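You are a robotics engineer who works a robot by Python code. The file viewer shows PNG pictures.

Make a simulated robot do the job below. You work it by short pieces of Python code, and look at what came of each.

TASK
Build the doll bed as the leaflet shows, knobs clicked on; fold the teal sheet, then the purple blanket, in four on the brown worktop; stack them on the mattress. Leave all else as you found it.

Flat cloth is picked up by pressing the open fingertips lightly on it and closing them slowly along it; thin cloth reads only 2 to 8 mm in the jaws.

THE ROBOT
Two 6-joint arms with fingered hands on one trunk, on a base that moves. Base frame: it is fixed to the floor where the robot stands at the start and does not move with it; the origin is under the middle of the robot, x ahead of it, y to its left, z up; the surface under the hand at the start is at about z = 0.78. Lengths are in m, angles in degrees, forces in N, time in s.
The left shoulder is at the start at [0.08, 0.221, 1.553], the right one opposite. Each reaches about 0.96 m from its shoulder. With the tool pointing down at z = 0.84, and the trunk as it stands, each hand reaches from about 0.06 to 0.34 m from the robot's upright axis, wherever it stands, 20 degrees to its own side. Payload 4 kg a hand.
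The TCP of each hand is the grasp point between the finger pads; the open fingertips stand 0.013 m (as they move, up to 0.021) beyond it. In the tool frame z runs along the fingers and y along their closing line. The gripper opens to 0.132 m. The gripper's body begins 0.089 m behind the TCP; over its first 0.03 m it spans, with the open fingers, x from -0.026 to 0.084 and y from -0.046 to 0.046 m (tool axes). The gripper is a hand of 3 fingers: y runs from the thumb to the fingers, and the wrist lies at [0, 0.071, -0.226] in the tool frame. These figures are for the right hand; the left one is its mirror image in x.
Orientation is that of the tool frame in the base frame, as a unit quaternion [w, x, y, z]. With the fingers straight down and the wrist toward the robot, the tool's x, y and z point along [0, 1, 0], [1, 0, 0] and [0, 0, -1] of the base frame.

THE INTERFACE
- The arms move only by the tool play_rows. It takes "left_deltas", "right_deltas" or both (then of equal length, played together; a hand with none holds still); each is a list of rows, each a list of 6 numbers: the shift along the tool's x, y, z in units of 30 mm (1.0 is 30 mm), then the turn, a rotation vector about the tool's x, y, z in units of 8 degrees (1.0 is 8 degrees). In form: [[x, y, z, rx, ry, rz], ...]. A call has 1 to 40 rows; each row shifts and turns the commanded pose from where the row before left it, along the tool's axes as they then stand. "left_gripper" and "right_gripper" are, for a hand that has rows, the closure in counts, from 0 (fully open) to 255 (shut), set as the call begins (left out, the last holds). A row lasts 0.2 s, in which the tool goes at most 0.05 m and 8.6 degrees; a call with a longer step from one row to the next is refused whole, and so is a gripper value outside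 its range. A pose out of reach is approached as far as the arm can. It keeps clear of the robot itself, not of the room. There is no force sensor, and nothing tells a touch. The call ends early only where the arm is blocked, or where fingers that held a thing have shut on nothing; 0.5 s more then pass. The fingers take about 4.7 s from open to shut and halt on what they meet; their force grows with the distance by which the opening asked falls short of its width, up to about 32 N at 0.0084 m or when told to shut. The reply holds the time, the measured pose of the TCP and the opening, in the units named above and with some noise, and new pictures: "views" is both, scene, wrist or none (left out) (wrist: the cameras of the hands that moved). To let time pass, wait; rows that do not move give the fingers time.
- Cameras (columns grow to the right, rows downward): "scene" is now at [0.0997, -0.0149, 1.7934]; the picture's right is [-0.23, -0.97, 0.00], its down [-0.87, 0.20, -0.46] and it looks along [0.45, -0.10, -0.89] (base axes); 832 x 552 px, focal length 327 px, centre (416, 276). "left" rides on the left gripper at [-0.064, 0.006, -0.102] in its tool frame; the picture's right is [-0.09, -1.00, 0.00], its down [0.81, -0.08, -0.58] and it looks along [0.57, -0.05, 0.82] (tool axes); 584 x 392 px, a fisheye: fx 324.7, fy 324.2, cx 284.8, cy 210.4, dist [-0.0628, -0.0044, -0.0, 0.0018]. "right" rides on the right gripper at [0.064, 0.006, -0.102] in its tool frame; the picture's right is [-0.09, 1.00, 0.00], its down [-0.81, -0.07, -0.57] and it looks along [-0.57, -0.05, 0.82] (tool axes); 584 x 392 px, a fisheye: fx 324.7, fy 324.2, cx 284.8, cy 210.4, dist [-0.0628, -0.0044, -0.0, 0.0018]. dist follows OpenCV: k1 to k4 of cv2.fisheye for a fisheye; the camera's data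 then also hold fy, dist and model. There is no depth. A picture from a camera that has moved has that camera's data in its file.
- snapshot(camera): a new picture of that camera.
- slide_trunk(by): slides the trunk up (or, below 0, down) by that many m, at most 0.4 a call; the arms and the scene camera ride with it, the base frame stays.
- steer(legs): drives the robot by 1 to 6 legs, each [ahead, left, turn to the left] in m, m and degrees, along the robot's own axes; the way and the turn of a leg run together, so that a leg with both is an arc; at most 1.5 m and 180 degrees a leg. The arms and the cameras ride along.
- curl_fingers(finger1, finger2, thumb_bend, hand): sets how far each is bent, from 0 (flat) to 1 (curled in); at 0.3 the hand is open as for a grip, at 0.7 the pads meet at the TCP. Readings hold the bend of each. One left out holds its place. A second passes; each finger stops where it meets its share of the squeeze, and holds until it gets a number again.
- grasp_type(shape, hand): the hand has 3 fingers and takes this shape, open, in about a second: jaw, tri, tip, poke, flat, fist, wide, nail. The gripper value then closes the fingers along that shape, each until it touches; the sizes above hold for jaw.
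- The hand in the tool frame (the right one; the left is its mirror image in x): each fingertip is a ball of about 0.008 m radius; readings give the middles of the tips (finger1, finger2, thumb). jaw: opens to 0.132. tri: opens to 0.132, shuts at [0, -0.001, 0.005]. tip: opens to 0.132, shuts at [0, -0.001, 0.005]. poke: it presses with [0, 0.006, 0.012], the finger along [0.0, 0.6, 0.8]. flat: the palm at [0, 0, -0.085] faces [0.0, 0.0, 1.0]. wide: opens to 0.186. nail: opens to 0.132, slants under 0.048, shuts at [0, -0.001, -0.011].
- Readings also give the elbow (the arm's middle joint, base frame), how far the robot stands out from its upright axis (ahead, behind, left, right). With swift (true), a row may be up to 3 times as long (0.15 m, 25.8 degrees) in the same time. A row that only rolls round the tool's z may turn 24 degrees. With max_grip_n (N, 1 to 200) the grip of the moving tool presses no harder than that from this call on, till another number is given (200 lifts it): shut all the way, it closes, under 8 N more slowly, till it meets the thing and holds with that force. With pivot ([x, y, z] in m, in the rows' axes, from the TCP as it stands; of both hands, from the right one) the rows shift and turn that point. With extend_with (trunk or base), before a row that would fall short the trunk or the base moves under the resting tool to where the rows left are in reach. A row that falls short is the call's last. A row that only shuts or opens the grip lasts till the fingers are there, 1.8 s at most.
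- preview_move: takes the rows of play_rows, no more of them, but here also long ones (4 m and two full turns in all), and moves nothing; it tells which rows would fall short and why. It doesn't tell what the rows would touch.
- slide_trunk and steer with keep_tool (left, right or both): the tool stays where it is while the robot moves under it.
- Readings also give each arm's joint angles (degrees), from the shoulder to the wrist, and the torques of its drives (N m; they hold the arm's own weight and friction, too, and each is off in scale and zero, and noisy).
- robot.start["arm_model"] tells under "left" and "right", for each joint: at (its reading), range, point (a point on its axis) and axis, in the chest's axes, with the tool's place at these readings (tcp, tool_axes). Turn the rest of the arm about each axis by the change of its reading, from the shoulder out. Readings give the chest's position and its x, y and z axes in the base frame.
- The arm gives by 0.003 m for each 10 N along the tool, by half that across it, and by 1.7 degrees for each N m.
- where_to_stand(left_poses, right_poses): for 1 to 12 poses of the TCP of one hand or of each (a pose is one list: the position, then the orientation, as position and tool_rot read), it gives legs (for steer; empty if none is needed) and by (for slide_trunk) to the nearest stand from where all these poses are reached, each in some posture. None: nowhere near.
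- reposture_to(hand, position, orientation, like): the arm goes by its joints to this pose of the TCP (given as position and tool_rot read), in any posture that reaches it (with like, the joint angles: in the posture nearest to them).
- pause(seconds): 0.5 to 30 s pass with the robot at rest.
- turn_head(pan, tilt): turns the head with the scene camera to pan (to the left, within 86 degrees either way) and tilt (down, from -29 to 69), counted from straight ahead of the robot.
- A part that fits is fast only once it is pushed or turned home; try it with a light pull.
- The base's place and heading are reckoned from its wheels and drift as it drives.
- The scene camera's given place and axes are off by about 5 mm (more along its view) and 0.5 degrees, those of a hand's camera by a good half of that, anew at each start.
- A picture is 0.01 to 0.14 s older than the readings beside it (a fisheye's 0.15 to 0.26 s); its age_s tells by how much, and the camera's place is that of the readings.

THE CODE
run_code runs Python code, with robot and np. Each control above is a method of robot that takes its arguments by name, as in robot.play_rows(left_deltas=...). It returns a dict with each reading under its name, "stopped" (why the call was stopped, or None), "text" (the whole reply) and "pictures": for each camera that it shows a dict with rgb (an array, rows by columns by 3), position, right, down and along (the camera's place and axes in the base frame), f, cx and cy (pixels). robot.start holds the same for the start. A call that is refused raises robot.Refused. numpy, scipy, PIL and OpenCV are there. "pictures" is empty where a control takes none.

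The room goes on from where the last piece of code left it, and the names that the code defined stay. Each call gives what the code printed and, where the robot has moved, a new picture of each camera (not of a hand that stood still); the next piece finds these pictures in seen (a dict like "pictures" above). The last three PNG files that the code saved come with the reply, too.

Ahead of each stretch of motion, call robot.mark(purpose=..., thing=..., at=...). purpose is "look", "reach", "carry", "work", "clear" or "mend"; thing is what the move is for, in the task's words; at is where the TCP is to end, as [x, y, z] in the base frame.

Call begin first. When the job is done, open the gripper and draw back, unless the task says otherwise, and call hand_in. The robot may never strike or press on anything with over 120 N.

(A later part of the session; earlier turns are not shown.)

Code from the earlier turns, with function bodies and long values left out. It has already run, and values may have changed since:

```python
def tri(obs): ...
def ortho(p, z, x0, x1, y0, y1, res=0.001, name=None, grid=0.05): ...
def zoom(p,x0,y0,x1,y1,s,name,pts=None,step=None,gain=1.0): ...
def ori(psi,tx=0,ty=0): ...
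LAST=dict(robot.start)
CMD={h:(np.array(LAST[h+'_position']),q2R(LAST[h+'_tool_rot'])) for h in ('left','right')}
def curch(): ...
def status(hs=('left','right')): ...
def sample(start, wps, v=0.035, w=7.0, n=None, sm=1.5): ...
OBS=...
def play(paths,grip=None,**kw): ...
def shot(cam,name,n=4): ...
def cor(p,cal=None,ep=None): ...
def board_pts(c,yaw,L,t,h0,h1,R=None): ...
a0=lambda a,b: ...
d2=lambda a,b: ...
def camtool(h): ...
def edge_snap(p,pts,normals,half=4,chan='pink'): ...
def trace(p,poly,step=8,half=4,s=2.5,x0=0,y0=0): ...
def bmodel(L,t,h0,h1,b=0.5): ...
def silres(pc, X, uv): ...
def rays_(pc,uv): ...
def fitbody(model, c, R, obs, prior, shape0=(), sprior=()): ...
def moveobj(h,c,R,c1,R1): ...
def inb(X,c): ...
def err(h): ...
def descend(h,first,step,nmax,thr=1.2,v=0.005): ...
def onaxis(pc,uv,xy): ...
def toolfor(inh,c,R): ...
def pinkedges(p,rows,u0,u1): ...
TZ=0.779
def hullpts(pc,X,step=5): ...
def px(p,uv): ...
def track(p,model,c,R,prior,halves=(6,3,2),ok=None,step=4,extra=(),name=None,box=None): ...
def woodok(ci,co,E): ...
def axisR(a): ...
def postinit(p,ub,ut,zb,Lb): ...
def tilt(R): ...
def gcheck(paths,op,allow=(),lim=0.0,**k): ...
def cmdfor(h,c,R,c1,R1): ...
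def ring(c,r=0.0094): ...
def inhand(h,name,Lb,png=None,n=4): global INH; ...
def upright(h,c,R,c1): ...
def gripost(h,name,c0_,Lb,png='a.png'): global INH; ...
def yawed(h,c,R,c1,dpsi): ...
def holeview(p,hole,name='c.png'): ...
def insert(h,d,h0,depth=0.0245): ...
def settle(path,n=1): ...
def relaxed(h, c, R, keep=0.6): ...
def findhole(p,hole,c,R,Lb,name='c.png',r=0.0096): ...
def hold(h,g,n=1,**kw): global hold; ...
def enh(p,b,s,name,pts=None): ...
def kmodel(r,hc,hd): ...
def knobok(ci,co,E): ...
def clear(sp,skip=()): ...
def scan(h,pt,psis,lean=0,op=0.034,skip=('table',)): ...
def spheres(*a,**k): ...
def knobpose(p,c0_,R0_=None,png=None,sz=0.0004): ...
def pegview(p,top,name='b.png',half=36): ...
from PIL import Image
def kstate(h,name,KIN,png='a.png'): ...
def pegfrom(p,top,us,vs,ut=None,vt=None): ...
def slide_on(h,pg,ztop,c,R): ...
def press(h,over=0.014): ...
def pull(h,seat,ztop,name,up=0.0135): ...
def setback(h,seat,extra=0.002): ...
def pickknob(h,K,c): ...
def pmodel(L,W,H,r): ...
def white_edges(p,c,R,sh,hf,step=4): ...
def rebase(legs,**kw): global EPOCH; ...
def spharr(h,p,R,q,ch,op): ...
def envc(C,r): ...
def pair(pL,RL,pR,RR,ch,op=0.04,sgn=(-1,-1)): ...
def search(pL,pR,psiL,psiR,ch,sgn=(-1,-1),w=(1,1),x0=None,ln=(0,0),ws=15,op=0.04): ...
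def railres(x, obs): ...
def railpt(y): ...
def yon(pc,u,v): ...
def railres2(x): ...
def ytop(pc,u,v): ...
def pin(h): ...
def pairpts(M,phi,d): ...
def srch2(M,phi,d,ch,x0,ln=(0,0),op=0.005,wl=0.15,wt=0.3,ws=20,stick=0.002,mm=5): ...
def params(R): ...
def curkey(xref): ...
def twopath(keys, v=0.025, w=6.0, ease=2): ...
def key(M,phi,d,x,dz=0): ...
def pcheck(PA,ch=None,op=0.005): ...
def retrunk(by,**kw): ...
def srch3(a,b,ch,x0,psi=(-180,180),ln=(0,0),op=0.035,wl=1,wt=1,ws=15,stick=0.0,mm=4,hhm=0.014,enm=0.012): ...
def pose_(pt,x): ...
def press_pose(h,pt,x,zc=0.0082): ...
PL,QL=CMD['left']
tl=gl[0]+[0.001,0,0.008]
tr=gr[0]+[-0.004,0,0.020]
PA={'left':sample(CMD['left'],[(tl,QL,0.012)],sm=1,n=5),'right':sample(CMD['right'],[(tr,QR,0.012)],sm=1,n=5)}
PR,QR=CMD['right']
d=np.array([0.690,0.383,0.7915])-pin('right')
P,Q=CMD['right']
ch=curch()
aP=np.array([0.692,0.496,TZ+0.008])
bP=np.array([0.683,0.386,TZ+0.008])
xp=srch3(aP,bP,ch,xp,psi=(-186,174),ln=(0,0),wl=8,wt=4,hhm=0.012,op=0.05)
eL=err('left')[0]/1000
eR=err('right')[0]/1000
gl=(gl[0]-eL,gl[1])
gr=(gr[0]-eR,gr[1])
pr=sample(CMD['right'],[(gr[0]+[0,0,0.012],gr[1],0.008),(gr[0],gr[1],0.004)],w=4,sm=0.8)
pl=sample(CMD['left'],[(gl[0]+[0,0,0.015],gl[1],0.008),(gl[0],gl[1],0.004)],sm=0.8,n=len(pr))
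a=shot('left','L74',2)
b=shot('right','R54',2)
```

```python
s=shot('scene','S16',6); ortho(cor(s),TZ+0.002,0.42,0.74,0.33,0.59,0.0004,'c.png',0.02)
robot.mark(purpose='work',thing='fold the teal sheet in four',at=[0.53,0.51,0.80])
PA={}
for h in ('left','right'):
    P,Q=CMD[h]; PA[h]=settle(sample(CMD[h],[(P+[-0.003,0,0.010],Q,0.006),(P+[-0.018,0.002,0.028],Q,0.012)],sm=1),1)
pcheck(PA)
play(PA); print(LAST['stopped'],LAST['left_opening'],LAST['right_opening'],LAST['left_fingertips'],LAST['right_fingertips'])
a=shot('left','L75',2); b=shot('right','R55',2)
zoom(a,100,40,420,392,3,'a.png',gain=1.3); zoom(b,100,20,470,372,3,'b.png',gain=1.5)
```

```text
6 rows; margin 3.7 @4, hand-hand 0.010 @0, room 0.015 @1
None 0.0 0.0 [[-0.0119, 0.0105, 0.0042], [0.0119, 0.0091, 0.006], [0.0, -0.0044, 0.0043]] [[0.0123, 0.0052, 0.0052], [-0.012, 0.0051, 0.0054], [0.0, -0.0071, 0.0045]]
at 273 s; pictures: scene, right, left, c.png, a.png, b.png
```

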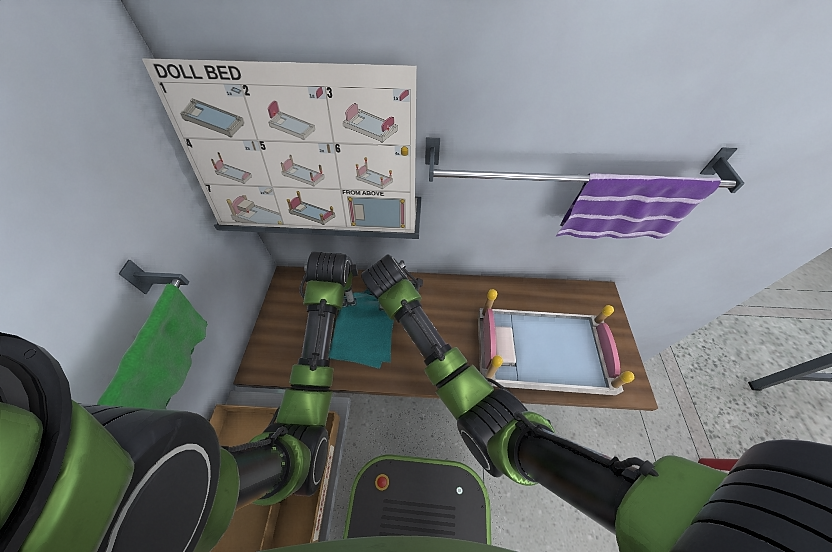

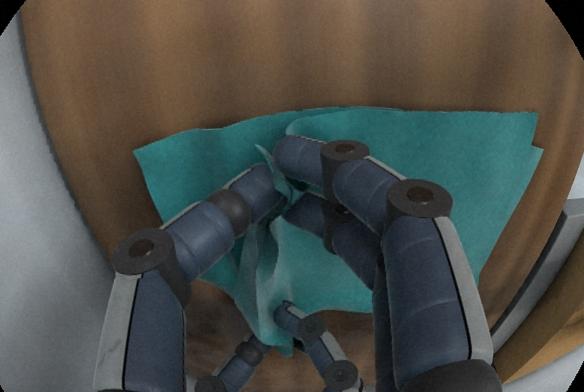

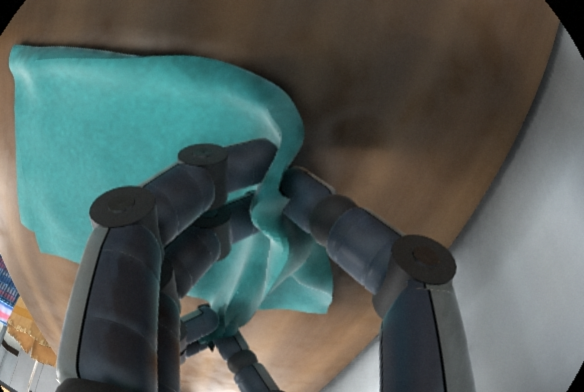

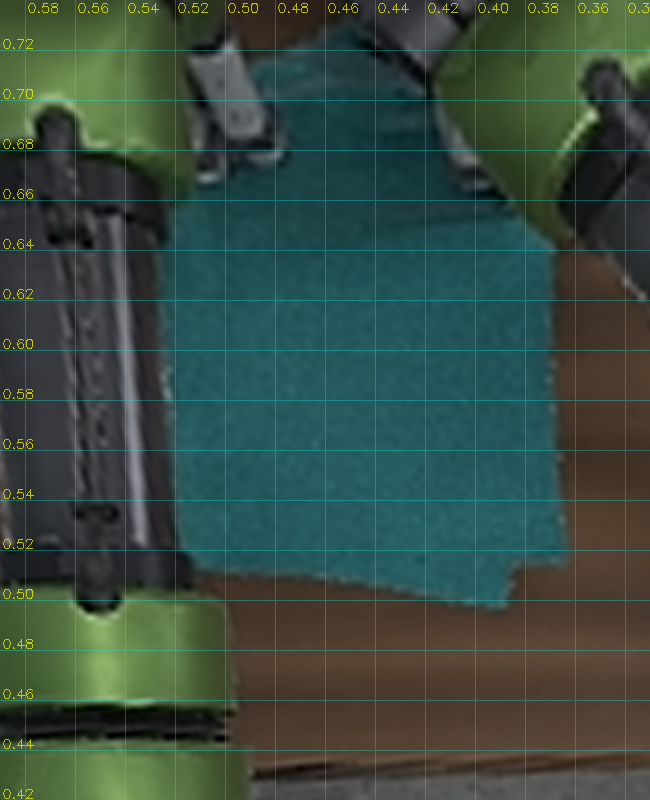

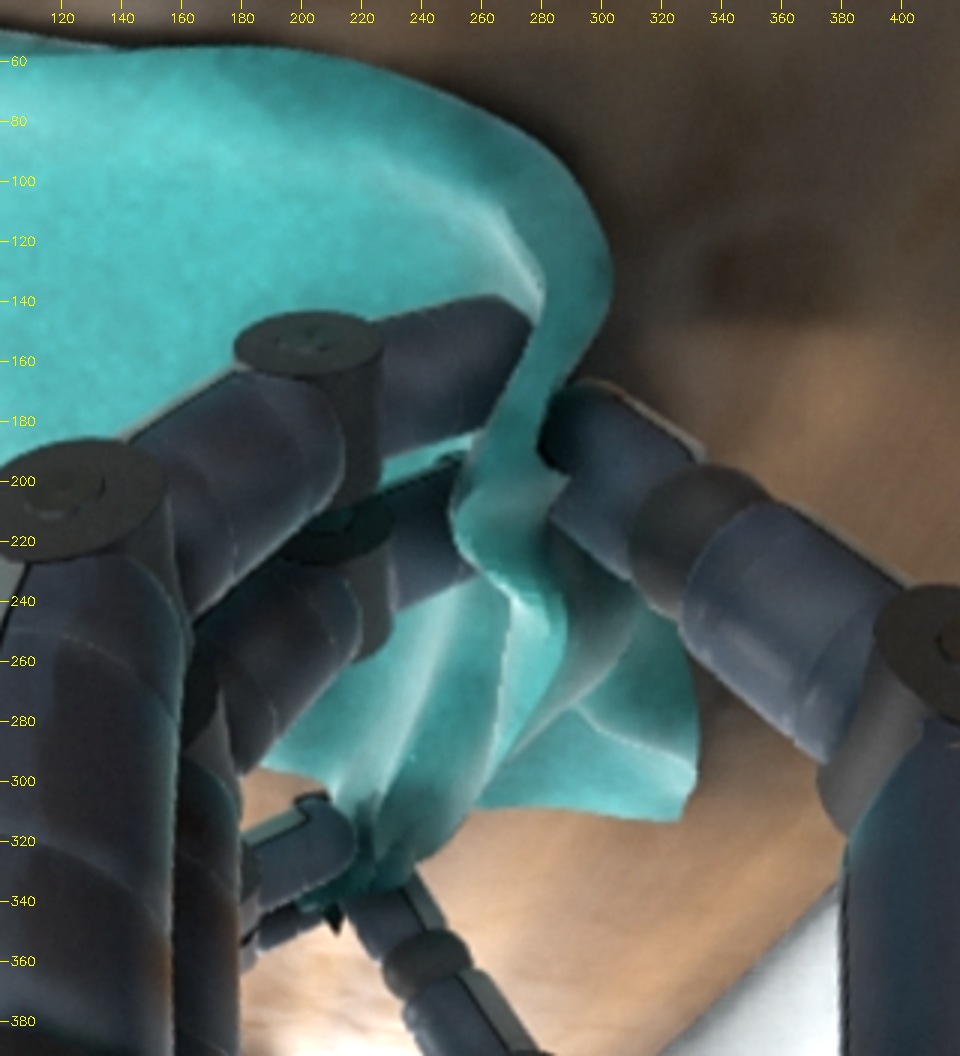

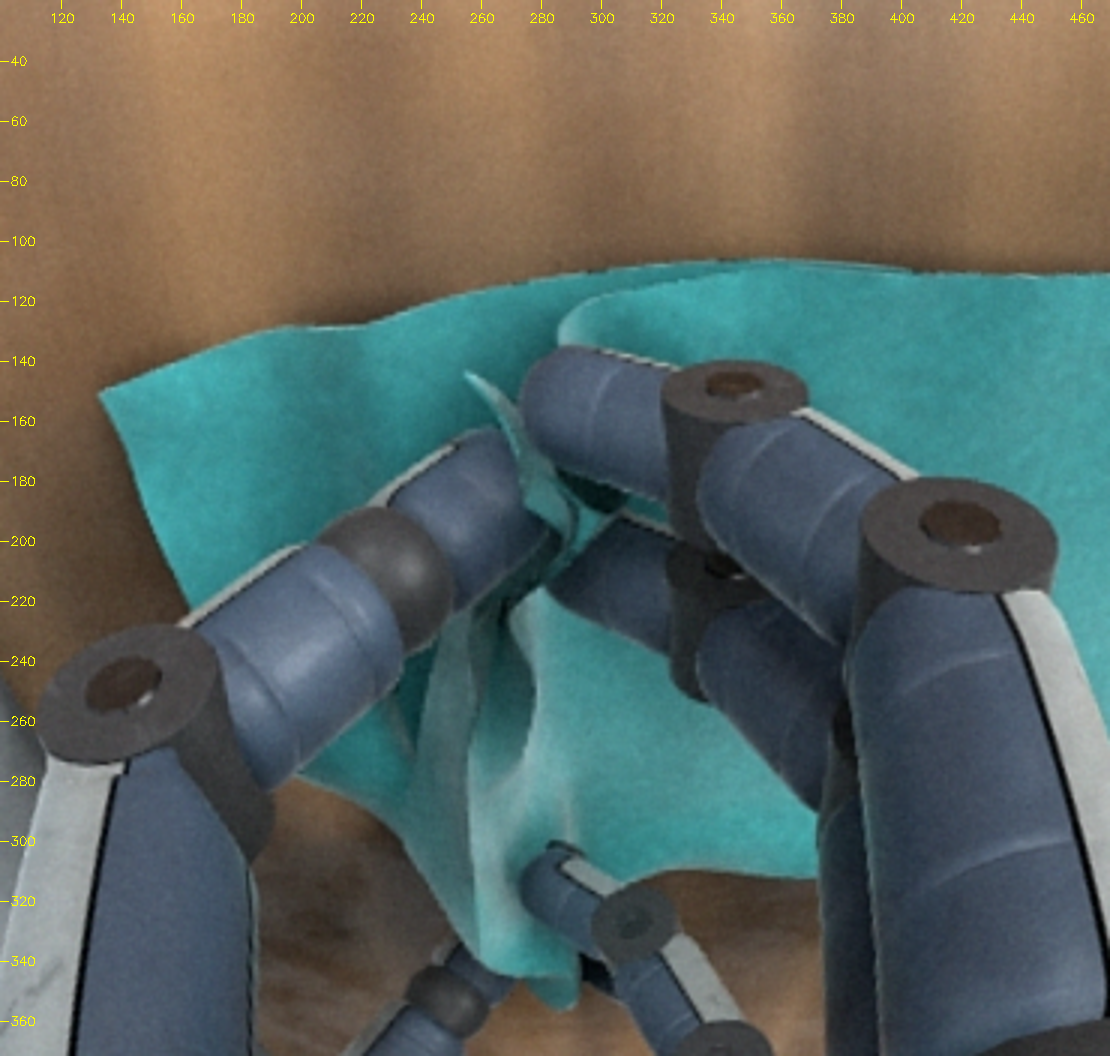

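```python
ortho(cor(b),TZ+0.001,0.56,0.77,0.33,0.59,0.00025,'c.png',0.01)
robot.mark(purpose='mend',thing='regrip the teal hem corner with both layers',at=[0.685,0.39,0.797])
PL,QL=CMD['left']; PR,QR=CMD['right']
tl=gl[0]+[0.0,0.001,0.006]; tr=gr[0]+[0.002,0.003,0.007]
PA={'left':sample(CMD['left'],[(tl,QL,0.012)],sm=1,n=4),'right':sample(CMD['right'],[(tr,QR,0.012)],sm=1,n=4)}
pcheck(PA); play(PA)
play({'right':[(tr,QR),(tr,QR),(tr+[0,0,0.002],QR),(tr+[0,0,0.005],QR),(tr+[0,0,0.007],QR),(tr+[0,0,0.007],QR)]},grip={'right':157}); print(LAST['right_opening'],err('right'),LAST['right_fingertips'])
a=shot('left','L76',2); b=shot('right','R56',2)
ortho(cor(b),TZ+0.001,0.56,0.77,0.33,0.59,0.00025,'b.png',0.01); ortho(cor(a),TZ+0.001,0.56,0.77,0.33,0.59,0.00025,'a.png',0.01)
```

```text
4 rows; margin 3.8 @0, hand-hand 0.008 @3, room 0.014 @3
0.0506 (array([ 1. , -2.6,  0.1]), array([ 0.31,  0.21, -0.48])) [[0.0119, 0.0332, 0.0051], [-0.0124, 0.0328, 0.005], [-0.0009, -0.0338, 0.0044]]
at 276 s; pictures: scene, right, left, c.png, b.png, a.png
```

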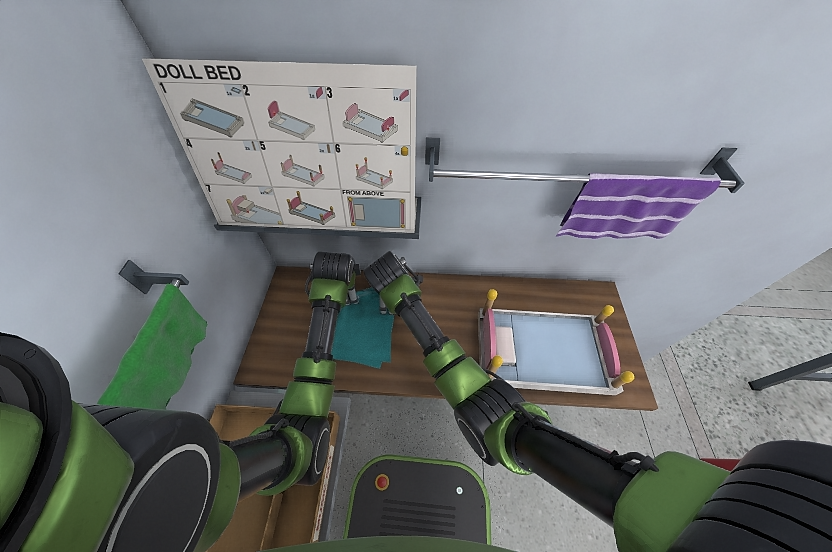

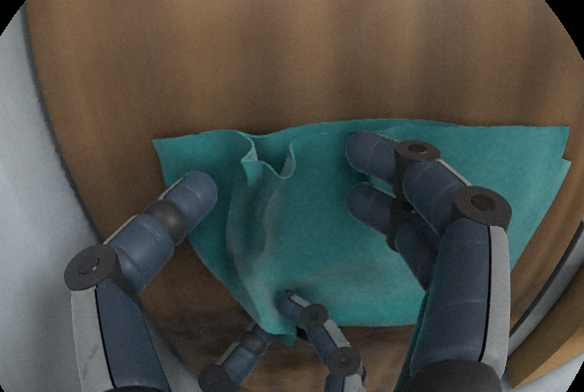

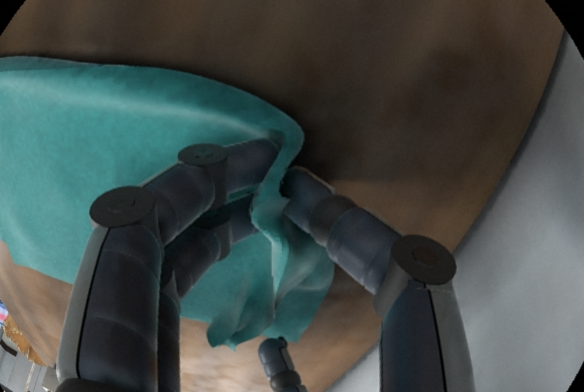

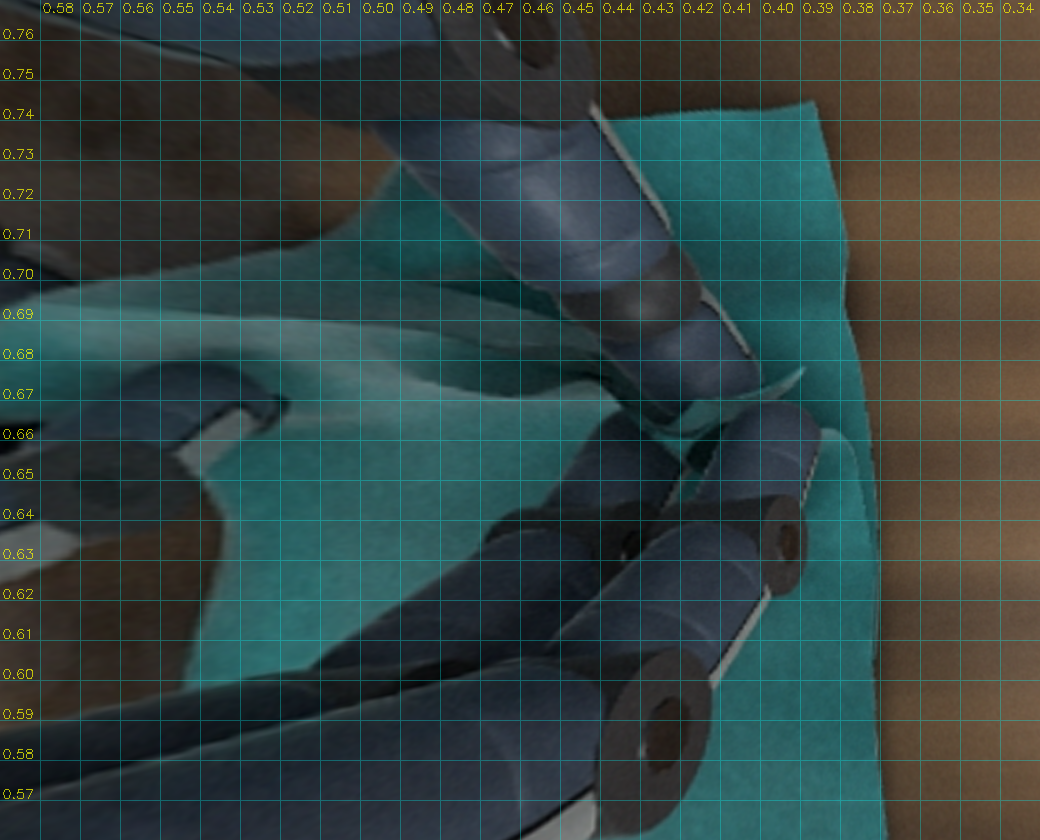

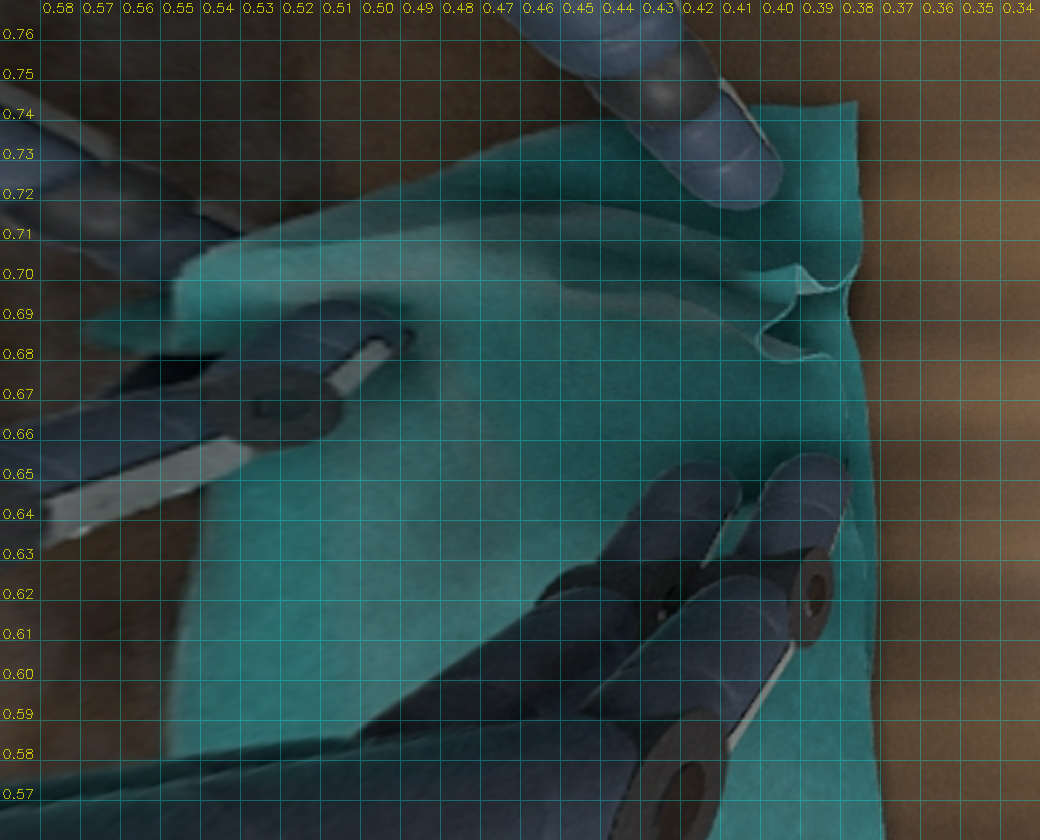

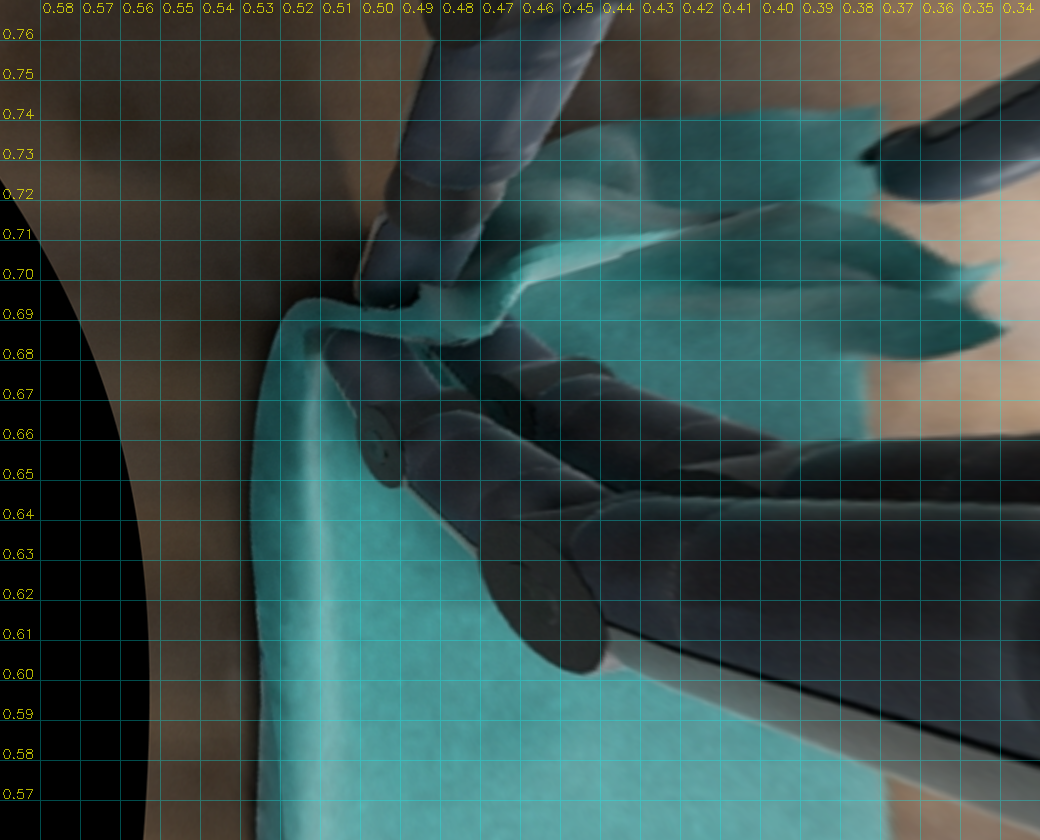

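```python
bP=np.array([0.699,0.389,TZ+0.008]); xr=np.array([183.6,-1.7,-3.5])
eR=err('right')[0]/1000
gr=press_pose('right',bP,xr,0.0083); gr=(gr[0]-eR,gr[1])
pr=sample(CMD['right'],[(gr[0]+[-0.004,0,0.009],gr[1],0.006),(gr[0],gr[1],0.004)],w=4,sm=0.8)
r=pcheck({'left':[CMD['left']]*len(pr),'right':pr},op=0.05)
assert r[:,2].min()>0.002
play({'right':pr}); print(err('right'),LAST['right_fingertips'])
b=shot('right','R57',1); zoom(b,120,60,420,280,3,'c.png',gain=1.5)
pr=sample(CMD['right'],[(gr[0]+[-0.014,-0.001,-0.0003],gr[1])],n=9,sm=0.5)+[(gr[0]+[-0.014,-0.001,-0.0003],gr[1])]*2
play({'right':pr},grip={'right':255},max_grip_n=10); print(LAST['time'],LAST['stopped'],LAST['right_opening'],LAST['right_fingertips'],err('right'))
a=shot('left','L77',2); b=shot('right','R58',2)
zoom(a,150,140,420,392,4,'a.png',gain=1.3); zoom(b,150,20,420,280,4,'b.png',gain=1.5)
```

```text
right tip heights mm [8.2 9.7 7.7]
6 rows; margin 4.4 @0, hand-hand 0.008 @1, room 0.008 @2
(array([ 1.6, -2.3,  2.4]), array([ 0.3 , -0.08, -0.52])) [[0.0116, 0.0339, 0.0048], [-0.0124, 0.0328, 0.005], [0.0002, -0.0323, 0.004]]
281.0 None 0.0 [[0.0114, 0.0061, 0.0047], [-0.0132, 0.0039, 0.0073], [0.0, -0.0104, 0.0054]] (array([ 2.8, -1.2,  3.2]), array([ 0.34, -0.06, -0.48]))
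at 281 s; pictures: scene, right, c.png, a.png, b.png
```

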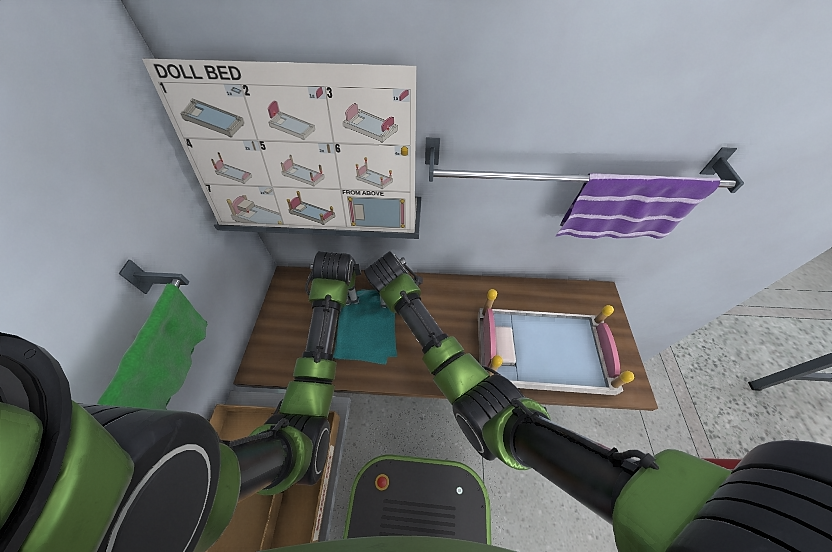

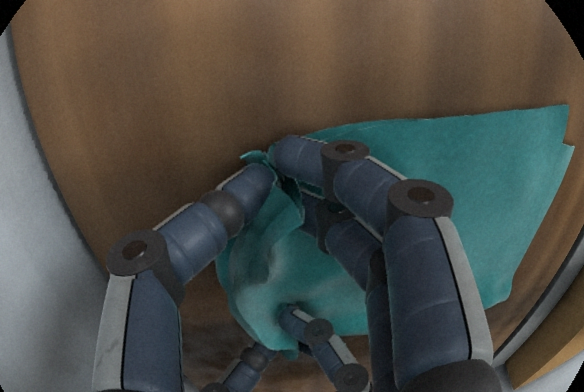

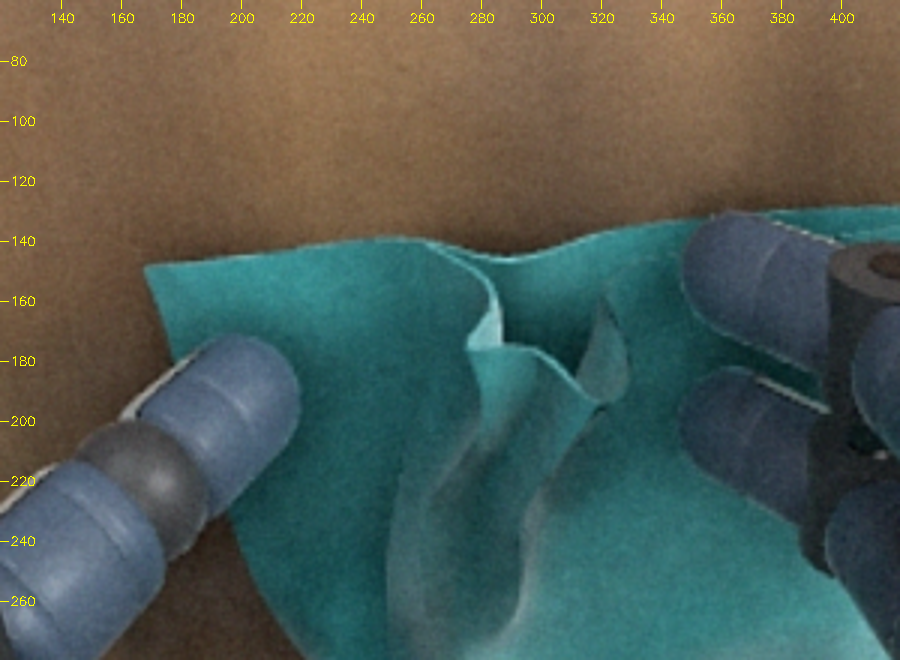

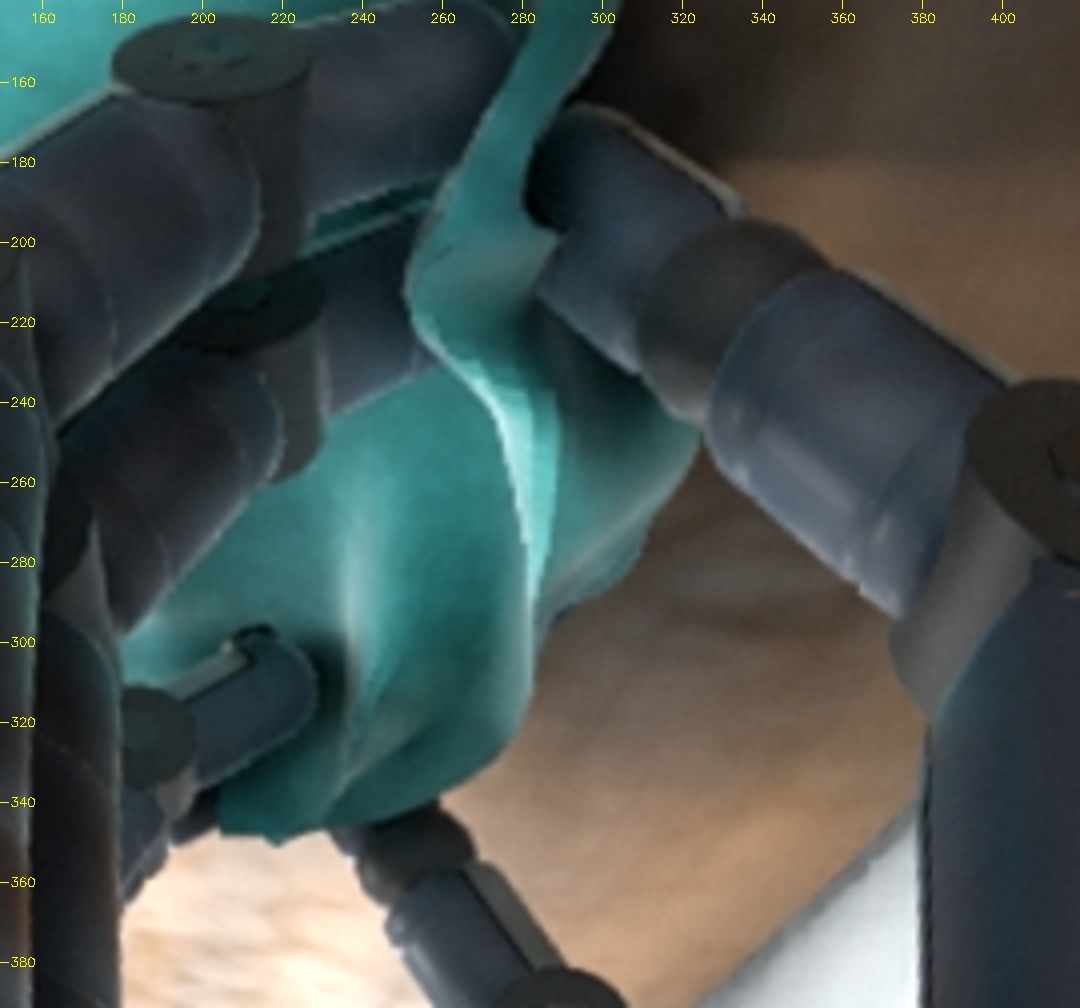

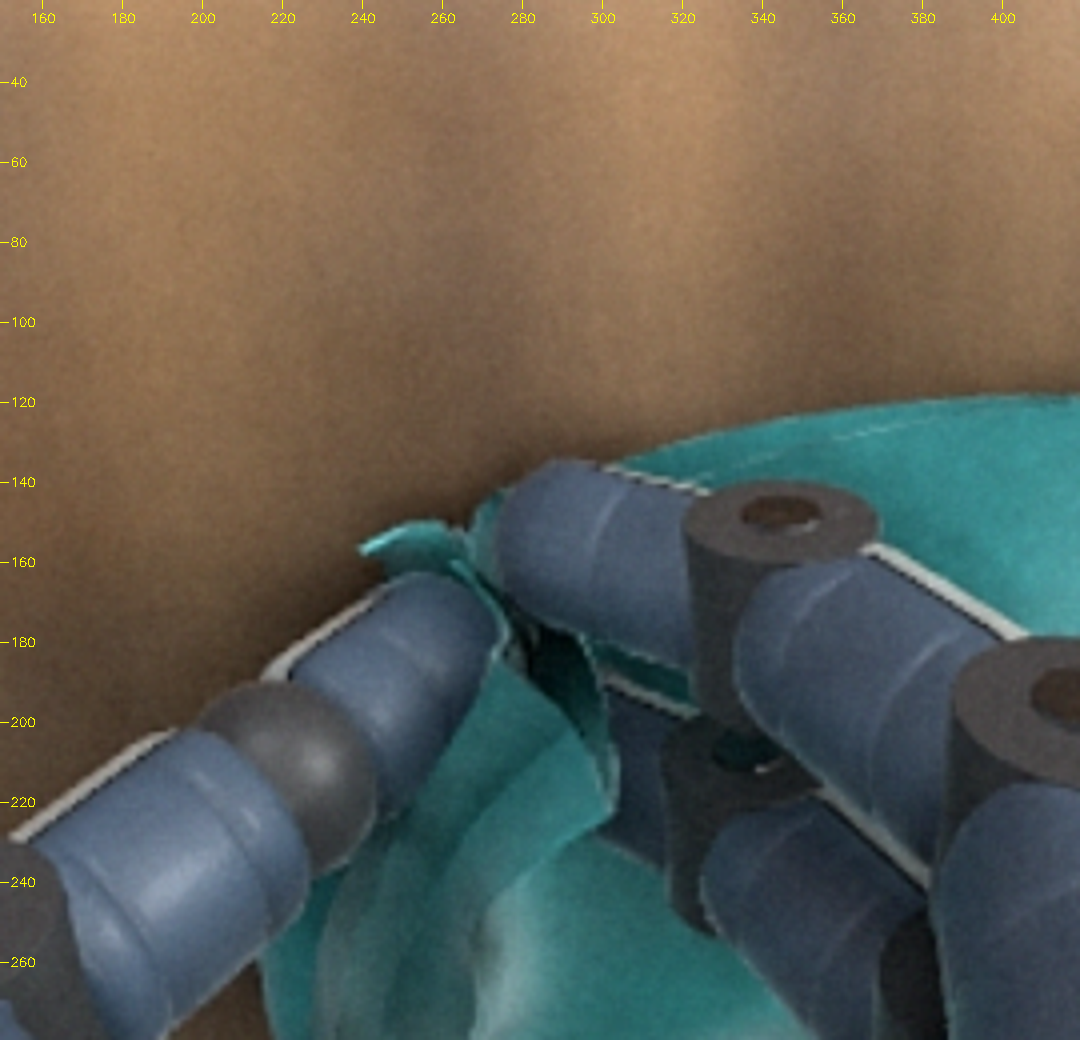

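```python
OBS['music']=([-0.95,0.452,0.7],[-0.42,0.76,0.855])
s=shot('scene','S17',6); ortho(cor(s),TZ+0.002,0.42,0.74,0.33,0.59,0.0004,'c.png',0.02)
ch=curch(); k0=curkey([-165,0,0,183,0,0]); print(k0); DF=k0[4]
def srchk(M,phi,d,x0,ln,**kw):
    a_,b_=pairpts(M,phi,d); return srch3(a_,b_,ch,x0,psi=(-180+phi,180+phi),ln=(ln,ln),op=0.012,stick=0.003,**kw)
M0=k0[:3]; phi=k0[3]
M1=np.array([0.676,M0[1],0.812]); M2=np.array([0.638,M0[1]+0.001,0.845]); M3=np.array([0.597,M0[1]+0.002,0.830]); M4=np.array([0.570,M0[1]+0.003,0.802])
x1=srchk(M1,phi,DF,k0[6:],3); x2=srchk(M2,phi,DF,x1,15); x3=srchk(M3,phi,DF,x2,28); x4=srchk(M4,phi,DF,x3,38)
PA=twopath([k0,key(M1,phi,DF,x1),key(M2,phi,DF,x2)],v=0.012,w=4); r=pcheck(PA)
PB=twopath([key(M2,phi,DF,x2),key(M3,phi,DF,x3),key(M4,phi,DF,x4)],v=0.012,w=4); r2=pcheck(PB)
assert r[:,2].min()>0.004 and r[:,0].min()>2 and r[:,1].min()>0.005
robot.mark(purpose='work',thing='fold the teal sheet in four',at=[0.57,0.50,0.805])
play({h:settle(v,1) for h,v in PA.items()}); print(LAST['stopped'],LAST['left_opening'],LAST['right_opening'])
a=shot('left','L78',2); b=shot('right','R59',2)
zoom(a,0,0,450,392,2.6,'a.png',gain=1.3); zoom(b,134,0,584,392,2.6,'b.png',gain=1.4)
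```

```text
[   0.6876    0.4441    0.7925   -3.8993    0.1073    0.0098 -167.5988   -0.0962    2.5884  183.6      -1.7      -3.5   ]
[0.6797 0.4977 0.812 ] [0.6724 0.3906 0.812 ] (1.9, 0.0, [-167.2, 2.6, 3.2, 181.8, 2.7, -5.4], 5, 0.014, 0.029)
[0.6417 0.4987 0.845 ] [0.6343 0.3916 0.845 ] (2.6, 0.0, [-168.6, 14.0, 2.3, 183.9, 14.1, -6.5], 5, 0.014, 0.052)
[0.6007 0.4997 0.83  ] [0.5933 0.3926 0.83  ] (2.4, 0.0, [-172.9, 27.0, 0.5, 184.8, 26.8, -5.9], 5, 0.014, 0.067)
[0.5736 0.5007 0.802 ] [0.5663 0.3936 0.802 ] (1.5, 0.0, [-175.5, 37.0, 0.5, 184.5, 36.9, -4.2], 5, 0.014, 0.032)
9 rows; margin 4.5 @0, hand-hand 0.010 @0, room 0.016 @0
9 rows; margin 4.6 @1, hand-hand 0.013 @2, room 0.032 @8
None 0.0 0.0
at 284 s; pictures: scene, right, left, c.png, a.png, b.png
```

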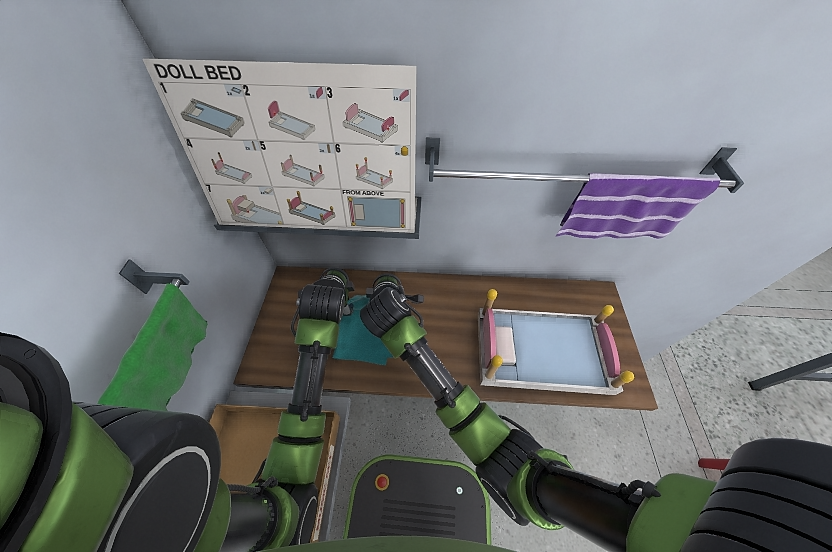

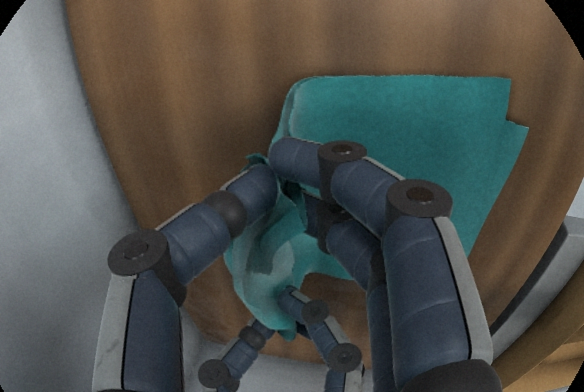

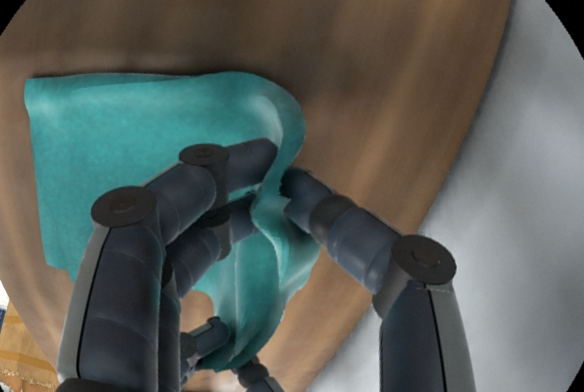

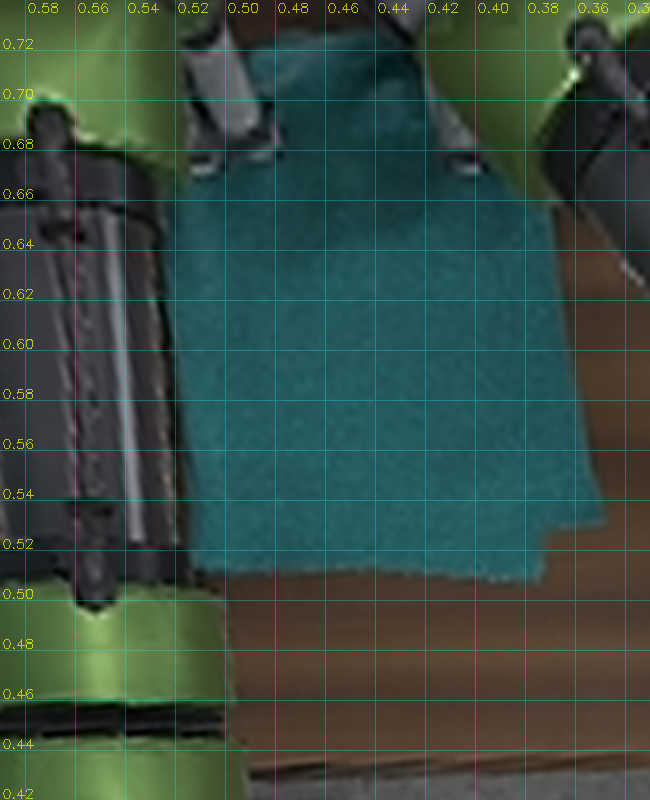

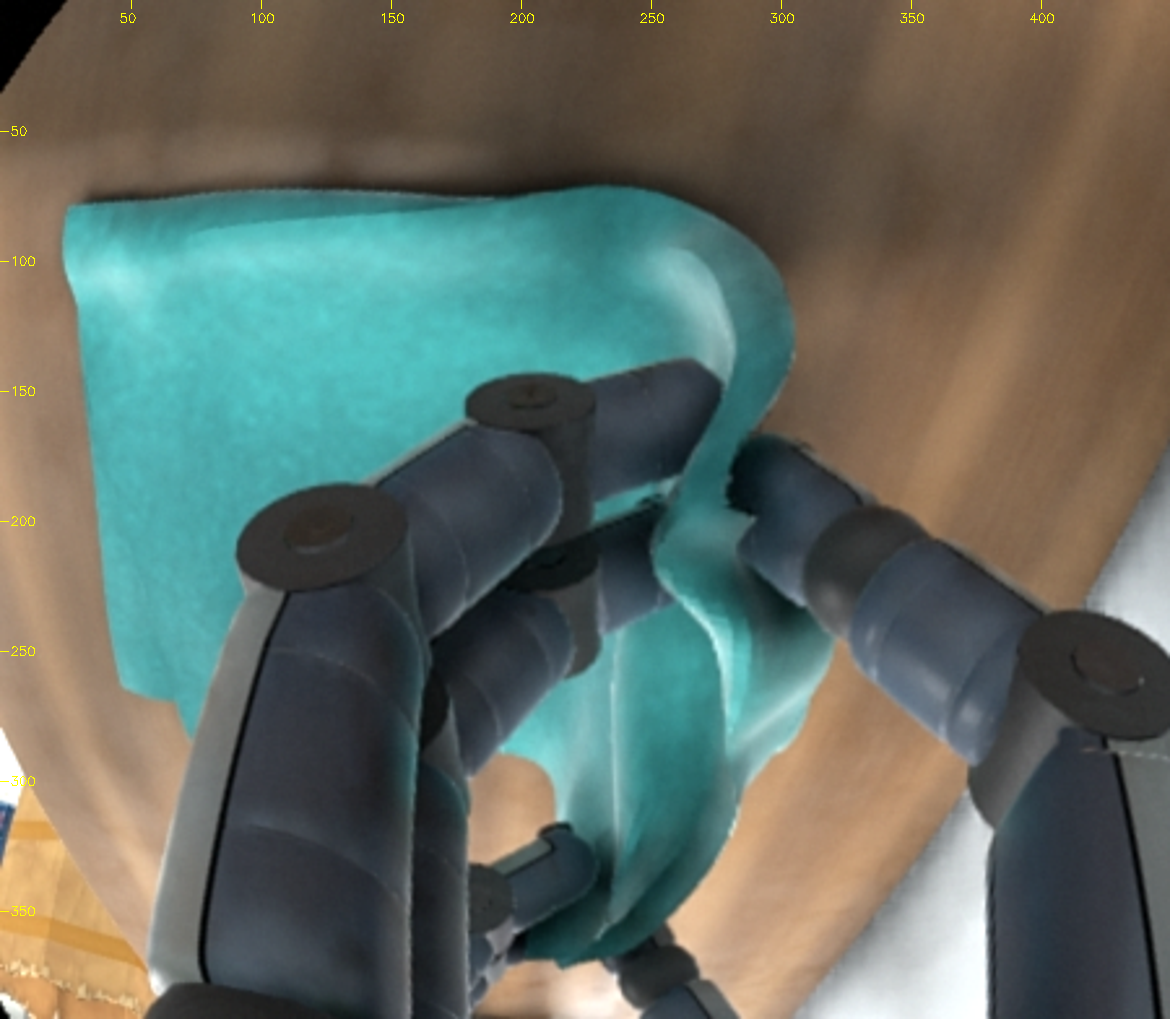

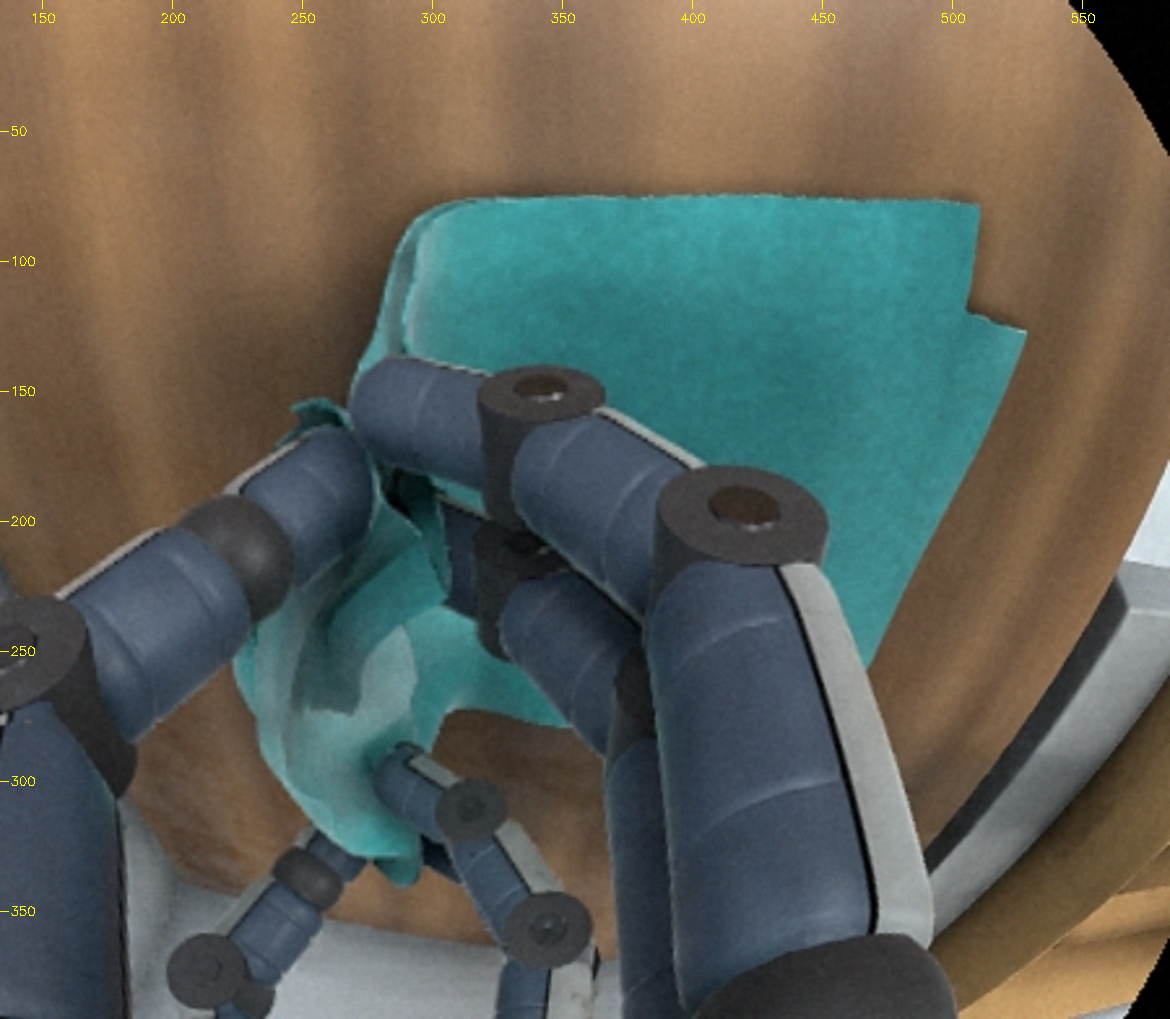

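```python
import inspect
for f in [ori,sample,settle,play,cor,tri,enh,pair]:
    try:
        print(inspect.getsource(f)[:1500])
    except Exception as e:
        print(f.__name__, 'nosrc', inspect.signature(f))
status()
ps=shot('scene','s_now'); pl=shot('left','l_now'); pr=shot('right','r_now')
Image.fromarray(ps['rgb'].astype(np.uint8)).save('a.png')
Image.fromarray(np.vstack([pl['rgb'],pr['rgb']]).astype(np.uint8)).resize((876,1176)).save('b.png')
ortho(cor(ps),TZ,0.42,0.84,0.1,0.62,res=0.0006,name='c.png')
```

```text
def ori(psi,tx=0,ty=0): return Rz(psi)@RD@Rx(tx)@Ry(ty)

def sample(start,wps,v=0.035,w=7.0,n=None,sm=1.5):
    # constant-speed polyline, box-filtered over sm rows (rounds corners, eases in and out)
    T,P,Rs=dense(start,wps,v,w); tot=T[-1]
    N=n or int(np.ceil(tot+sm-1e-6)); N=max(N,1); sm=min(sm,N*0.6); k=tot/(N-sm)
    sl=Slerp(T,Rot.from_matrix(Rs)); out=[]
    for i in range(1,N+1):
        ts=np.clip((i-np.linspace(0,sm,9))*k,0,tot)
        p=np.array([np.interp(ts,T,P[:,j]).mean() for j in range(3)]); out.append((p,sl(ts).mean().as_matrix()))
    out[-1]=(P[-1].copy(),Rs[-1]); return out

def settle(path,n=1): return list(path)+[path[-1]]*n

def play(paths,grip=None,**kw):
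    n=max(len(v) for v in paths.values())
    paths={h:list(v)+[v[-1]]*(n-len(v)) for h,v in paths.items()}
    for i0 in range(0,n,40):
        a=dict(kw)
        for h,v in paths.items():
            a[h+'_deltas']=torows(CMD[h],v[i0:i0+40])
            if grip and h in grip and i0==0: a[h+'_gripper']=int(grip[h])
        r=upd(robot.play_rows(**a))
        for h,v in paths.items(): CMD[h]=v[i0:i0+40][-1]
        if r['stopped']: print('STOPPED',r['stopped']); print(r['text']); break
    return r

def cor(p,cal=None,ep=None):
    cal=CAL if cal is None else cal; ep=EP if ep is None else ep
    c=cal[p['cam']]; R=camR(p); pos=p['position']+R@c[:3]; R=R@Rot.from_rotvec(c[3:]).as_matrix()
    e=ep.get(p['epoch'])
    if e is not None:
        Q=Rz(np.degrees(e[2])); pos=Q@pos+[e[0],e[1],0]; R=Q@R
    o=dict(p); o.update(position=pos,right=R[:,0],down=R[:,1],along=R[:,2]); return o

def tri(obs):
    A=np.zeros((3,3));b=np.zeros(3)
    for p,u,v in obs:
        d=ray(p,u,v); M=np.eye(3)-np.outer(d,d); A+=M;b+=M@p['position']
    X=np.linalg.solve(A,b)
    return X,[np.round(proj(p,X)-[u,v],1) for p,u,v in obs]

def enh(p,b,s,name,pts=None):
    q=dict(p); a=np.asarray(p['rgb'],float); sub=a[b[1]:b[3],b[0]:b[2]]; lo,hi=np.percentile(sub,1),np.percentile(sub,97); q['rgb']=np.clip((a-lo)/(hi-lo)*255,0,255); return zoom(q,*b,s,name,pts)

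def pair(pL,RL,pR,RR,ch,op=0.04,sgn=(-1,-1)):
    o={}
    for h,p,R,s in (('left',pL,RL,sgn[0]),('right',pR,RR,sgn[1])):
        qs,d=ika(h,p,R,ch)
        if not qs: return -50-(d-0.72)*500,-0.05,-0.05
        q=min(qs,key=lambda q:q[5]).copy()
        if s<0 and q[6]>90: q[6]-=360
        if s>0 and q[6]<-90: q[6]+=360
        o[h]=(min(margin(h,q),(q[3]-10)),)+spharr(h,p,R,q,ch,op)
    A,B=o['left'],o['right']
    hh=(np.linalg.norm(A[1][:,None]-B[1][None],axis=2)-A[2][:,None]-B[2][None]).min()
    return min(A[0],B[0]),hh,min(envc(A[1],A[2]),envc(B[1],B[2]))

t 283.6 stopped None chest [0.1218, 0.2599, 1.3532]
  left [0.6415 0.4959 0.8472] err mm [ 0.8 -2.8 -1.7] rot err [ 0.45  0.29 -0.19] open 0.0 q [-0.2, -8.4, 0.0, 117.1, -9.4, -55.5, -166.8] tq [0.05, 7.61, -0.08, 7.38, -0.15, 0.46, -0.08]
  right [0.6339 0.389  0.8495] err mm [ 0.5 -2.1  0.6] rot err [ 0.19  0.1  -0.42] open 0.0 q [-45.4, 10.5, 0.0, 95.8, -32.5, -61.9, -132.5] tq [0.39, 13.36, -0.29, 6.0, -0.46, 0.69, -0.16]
at 284 s; pictures: a.png, b.png, c.png
```

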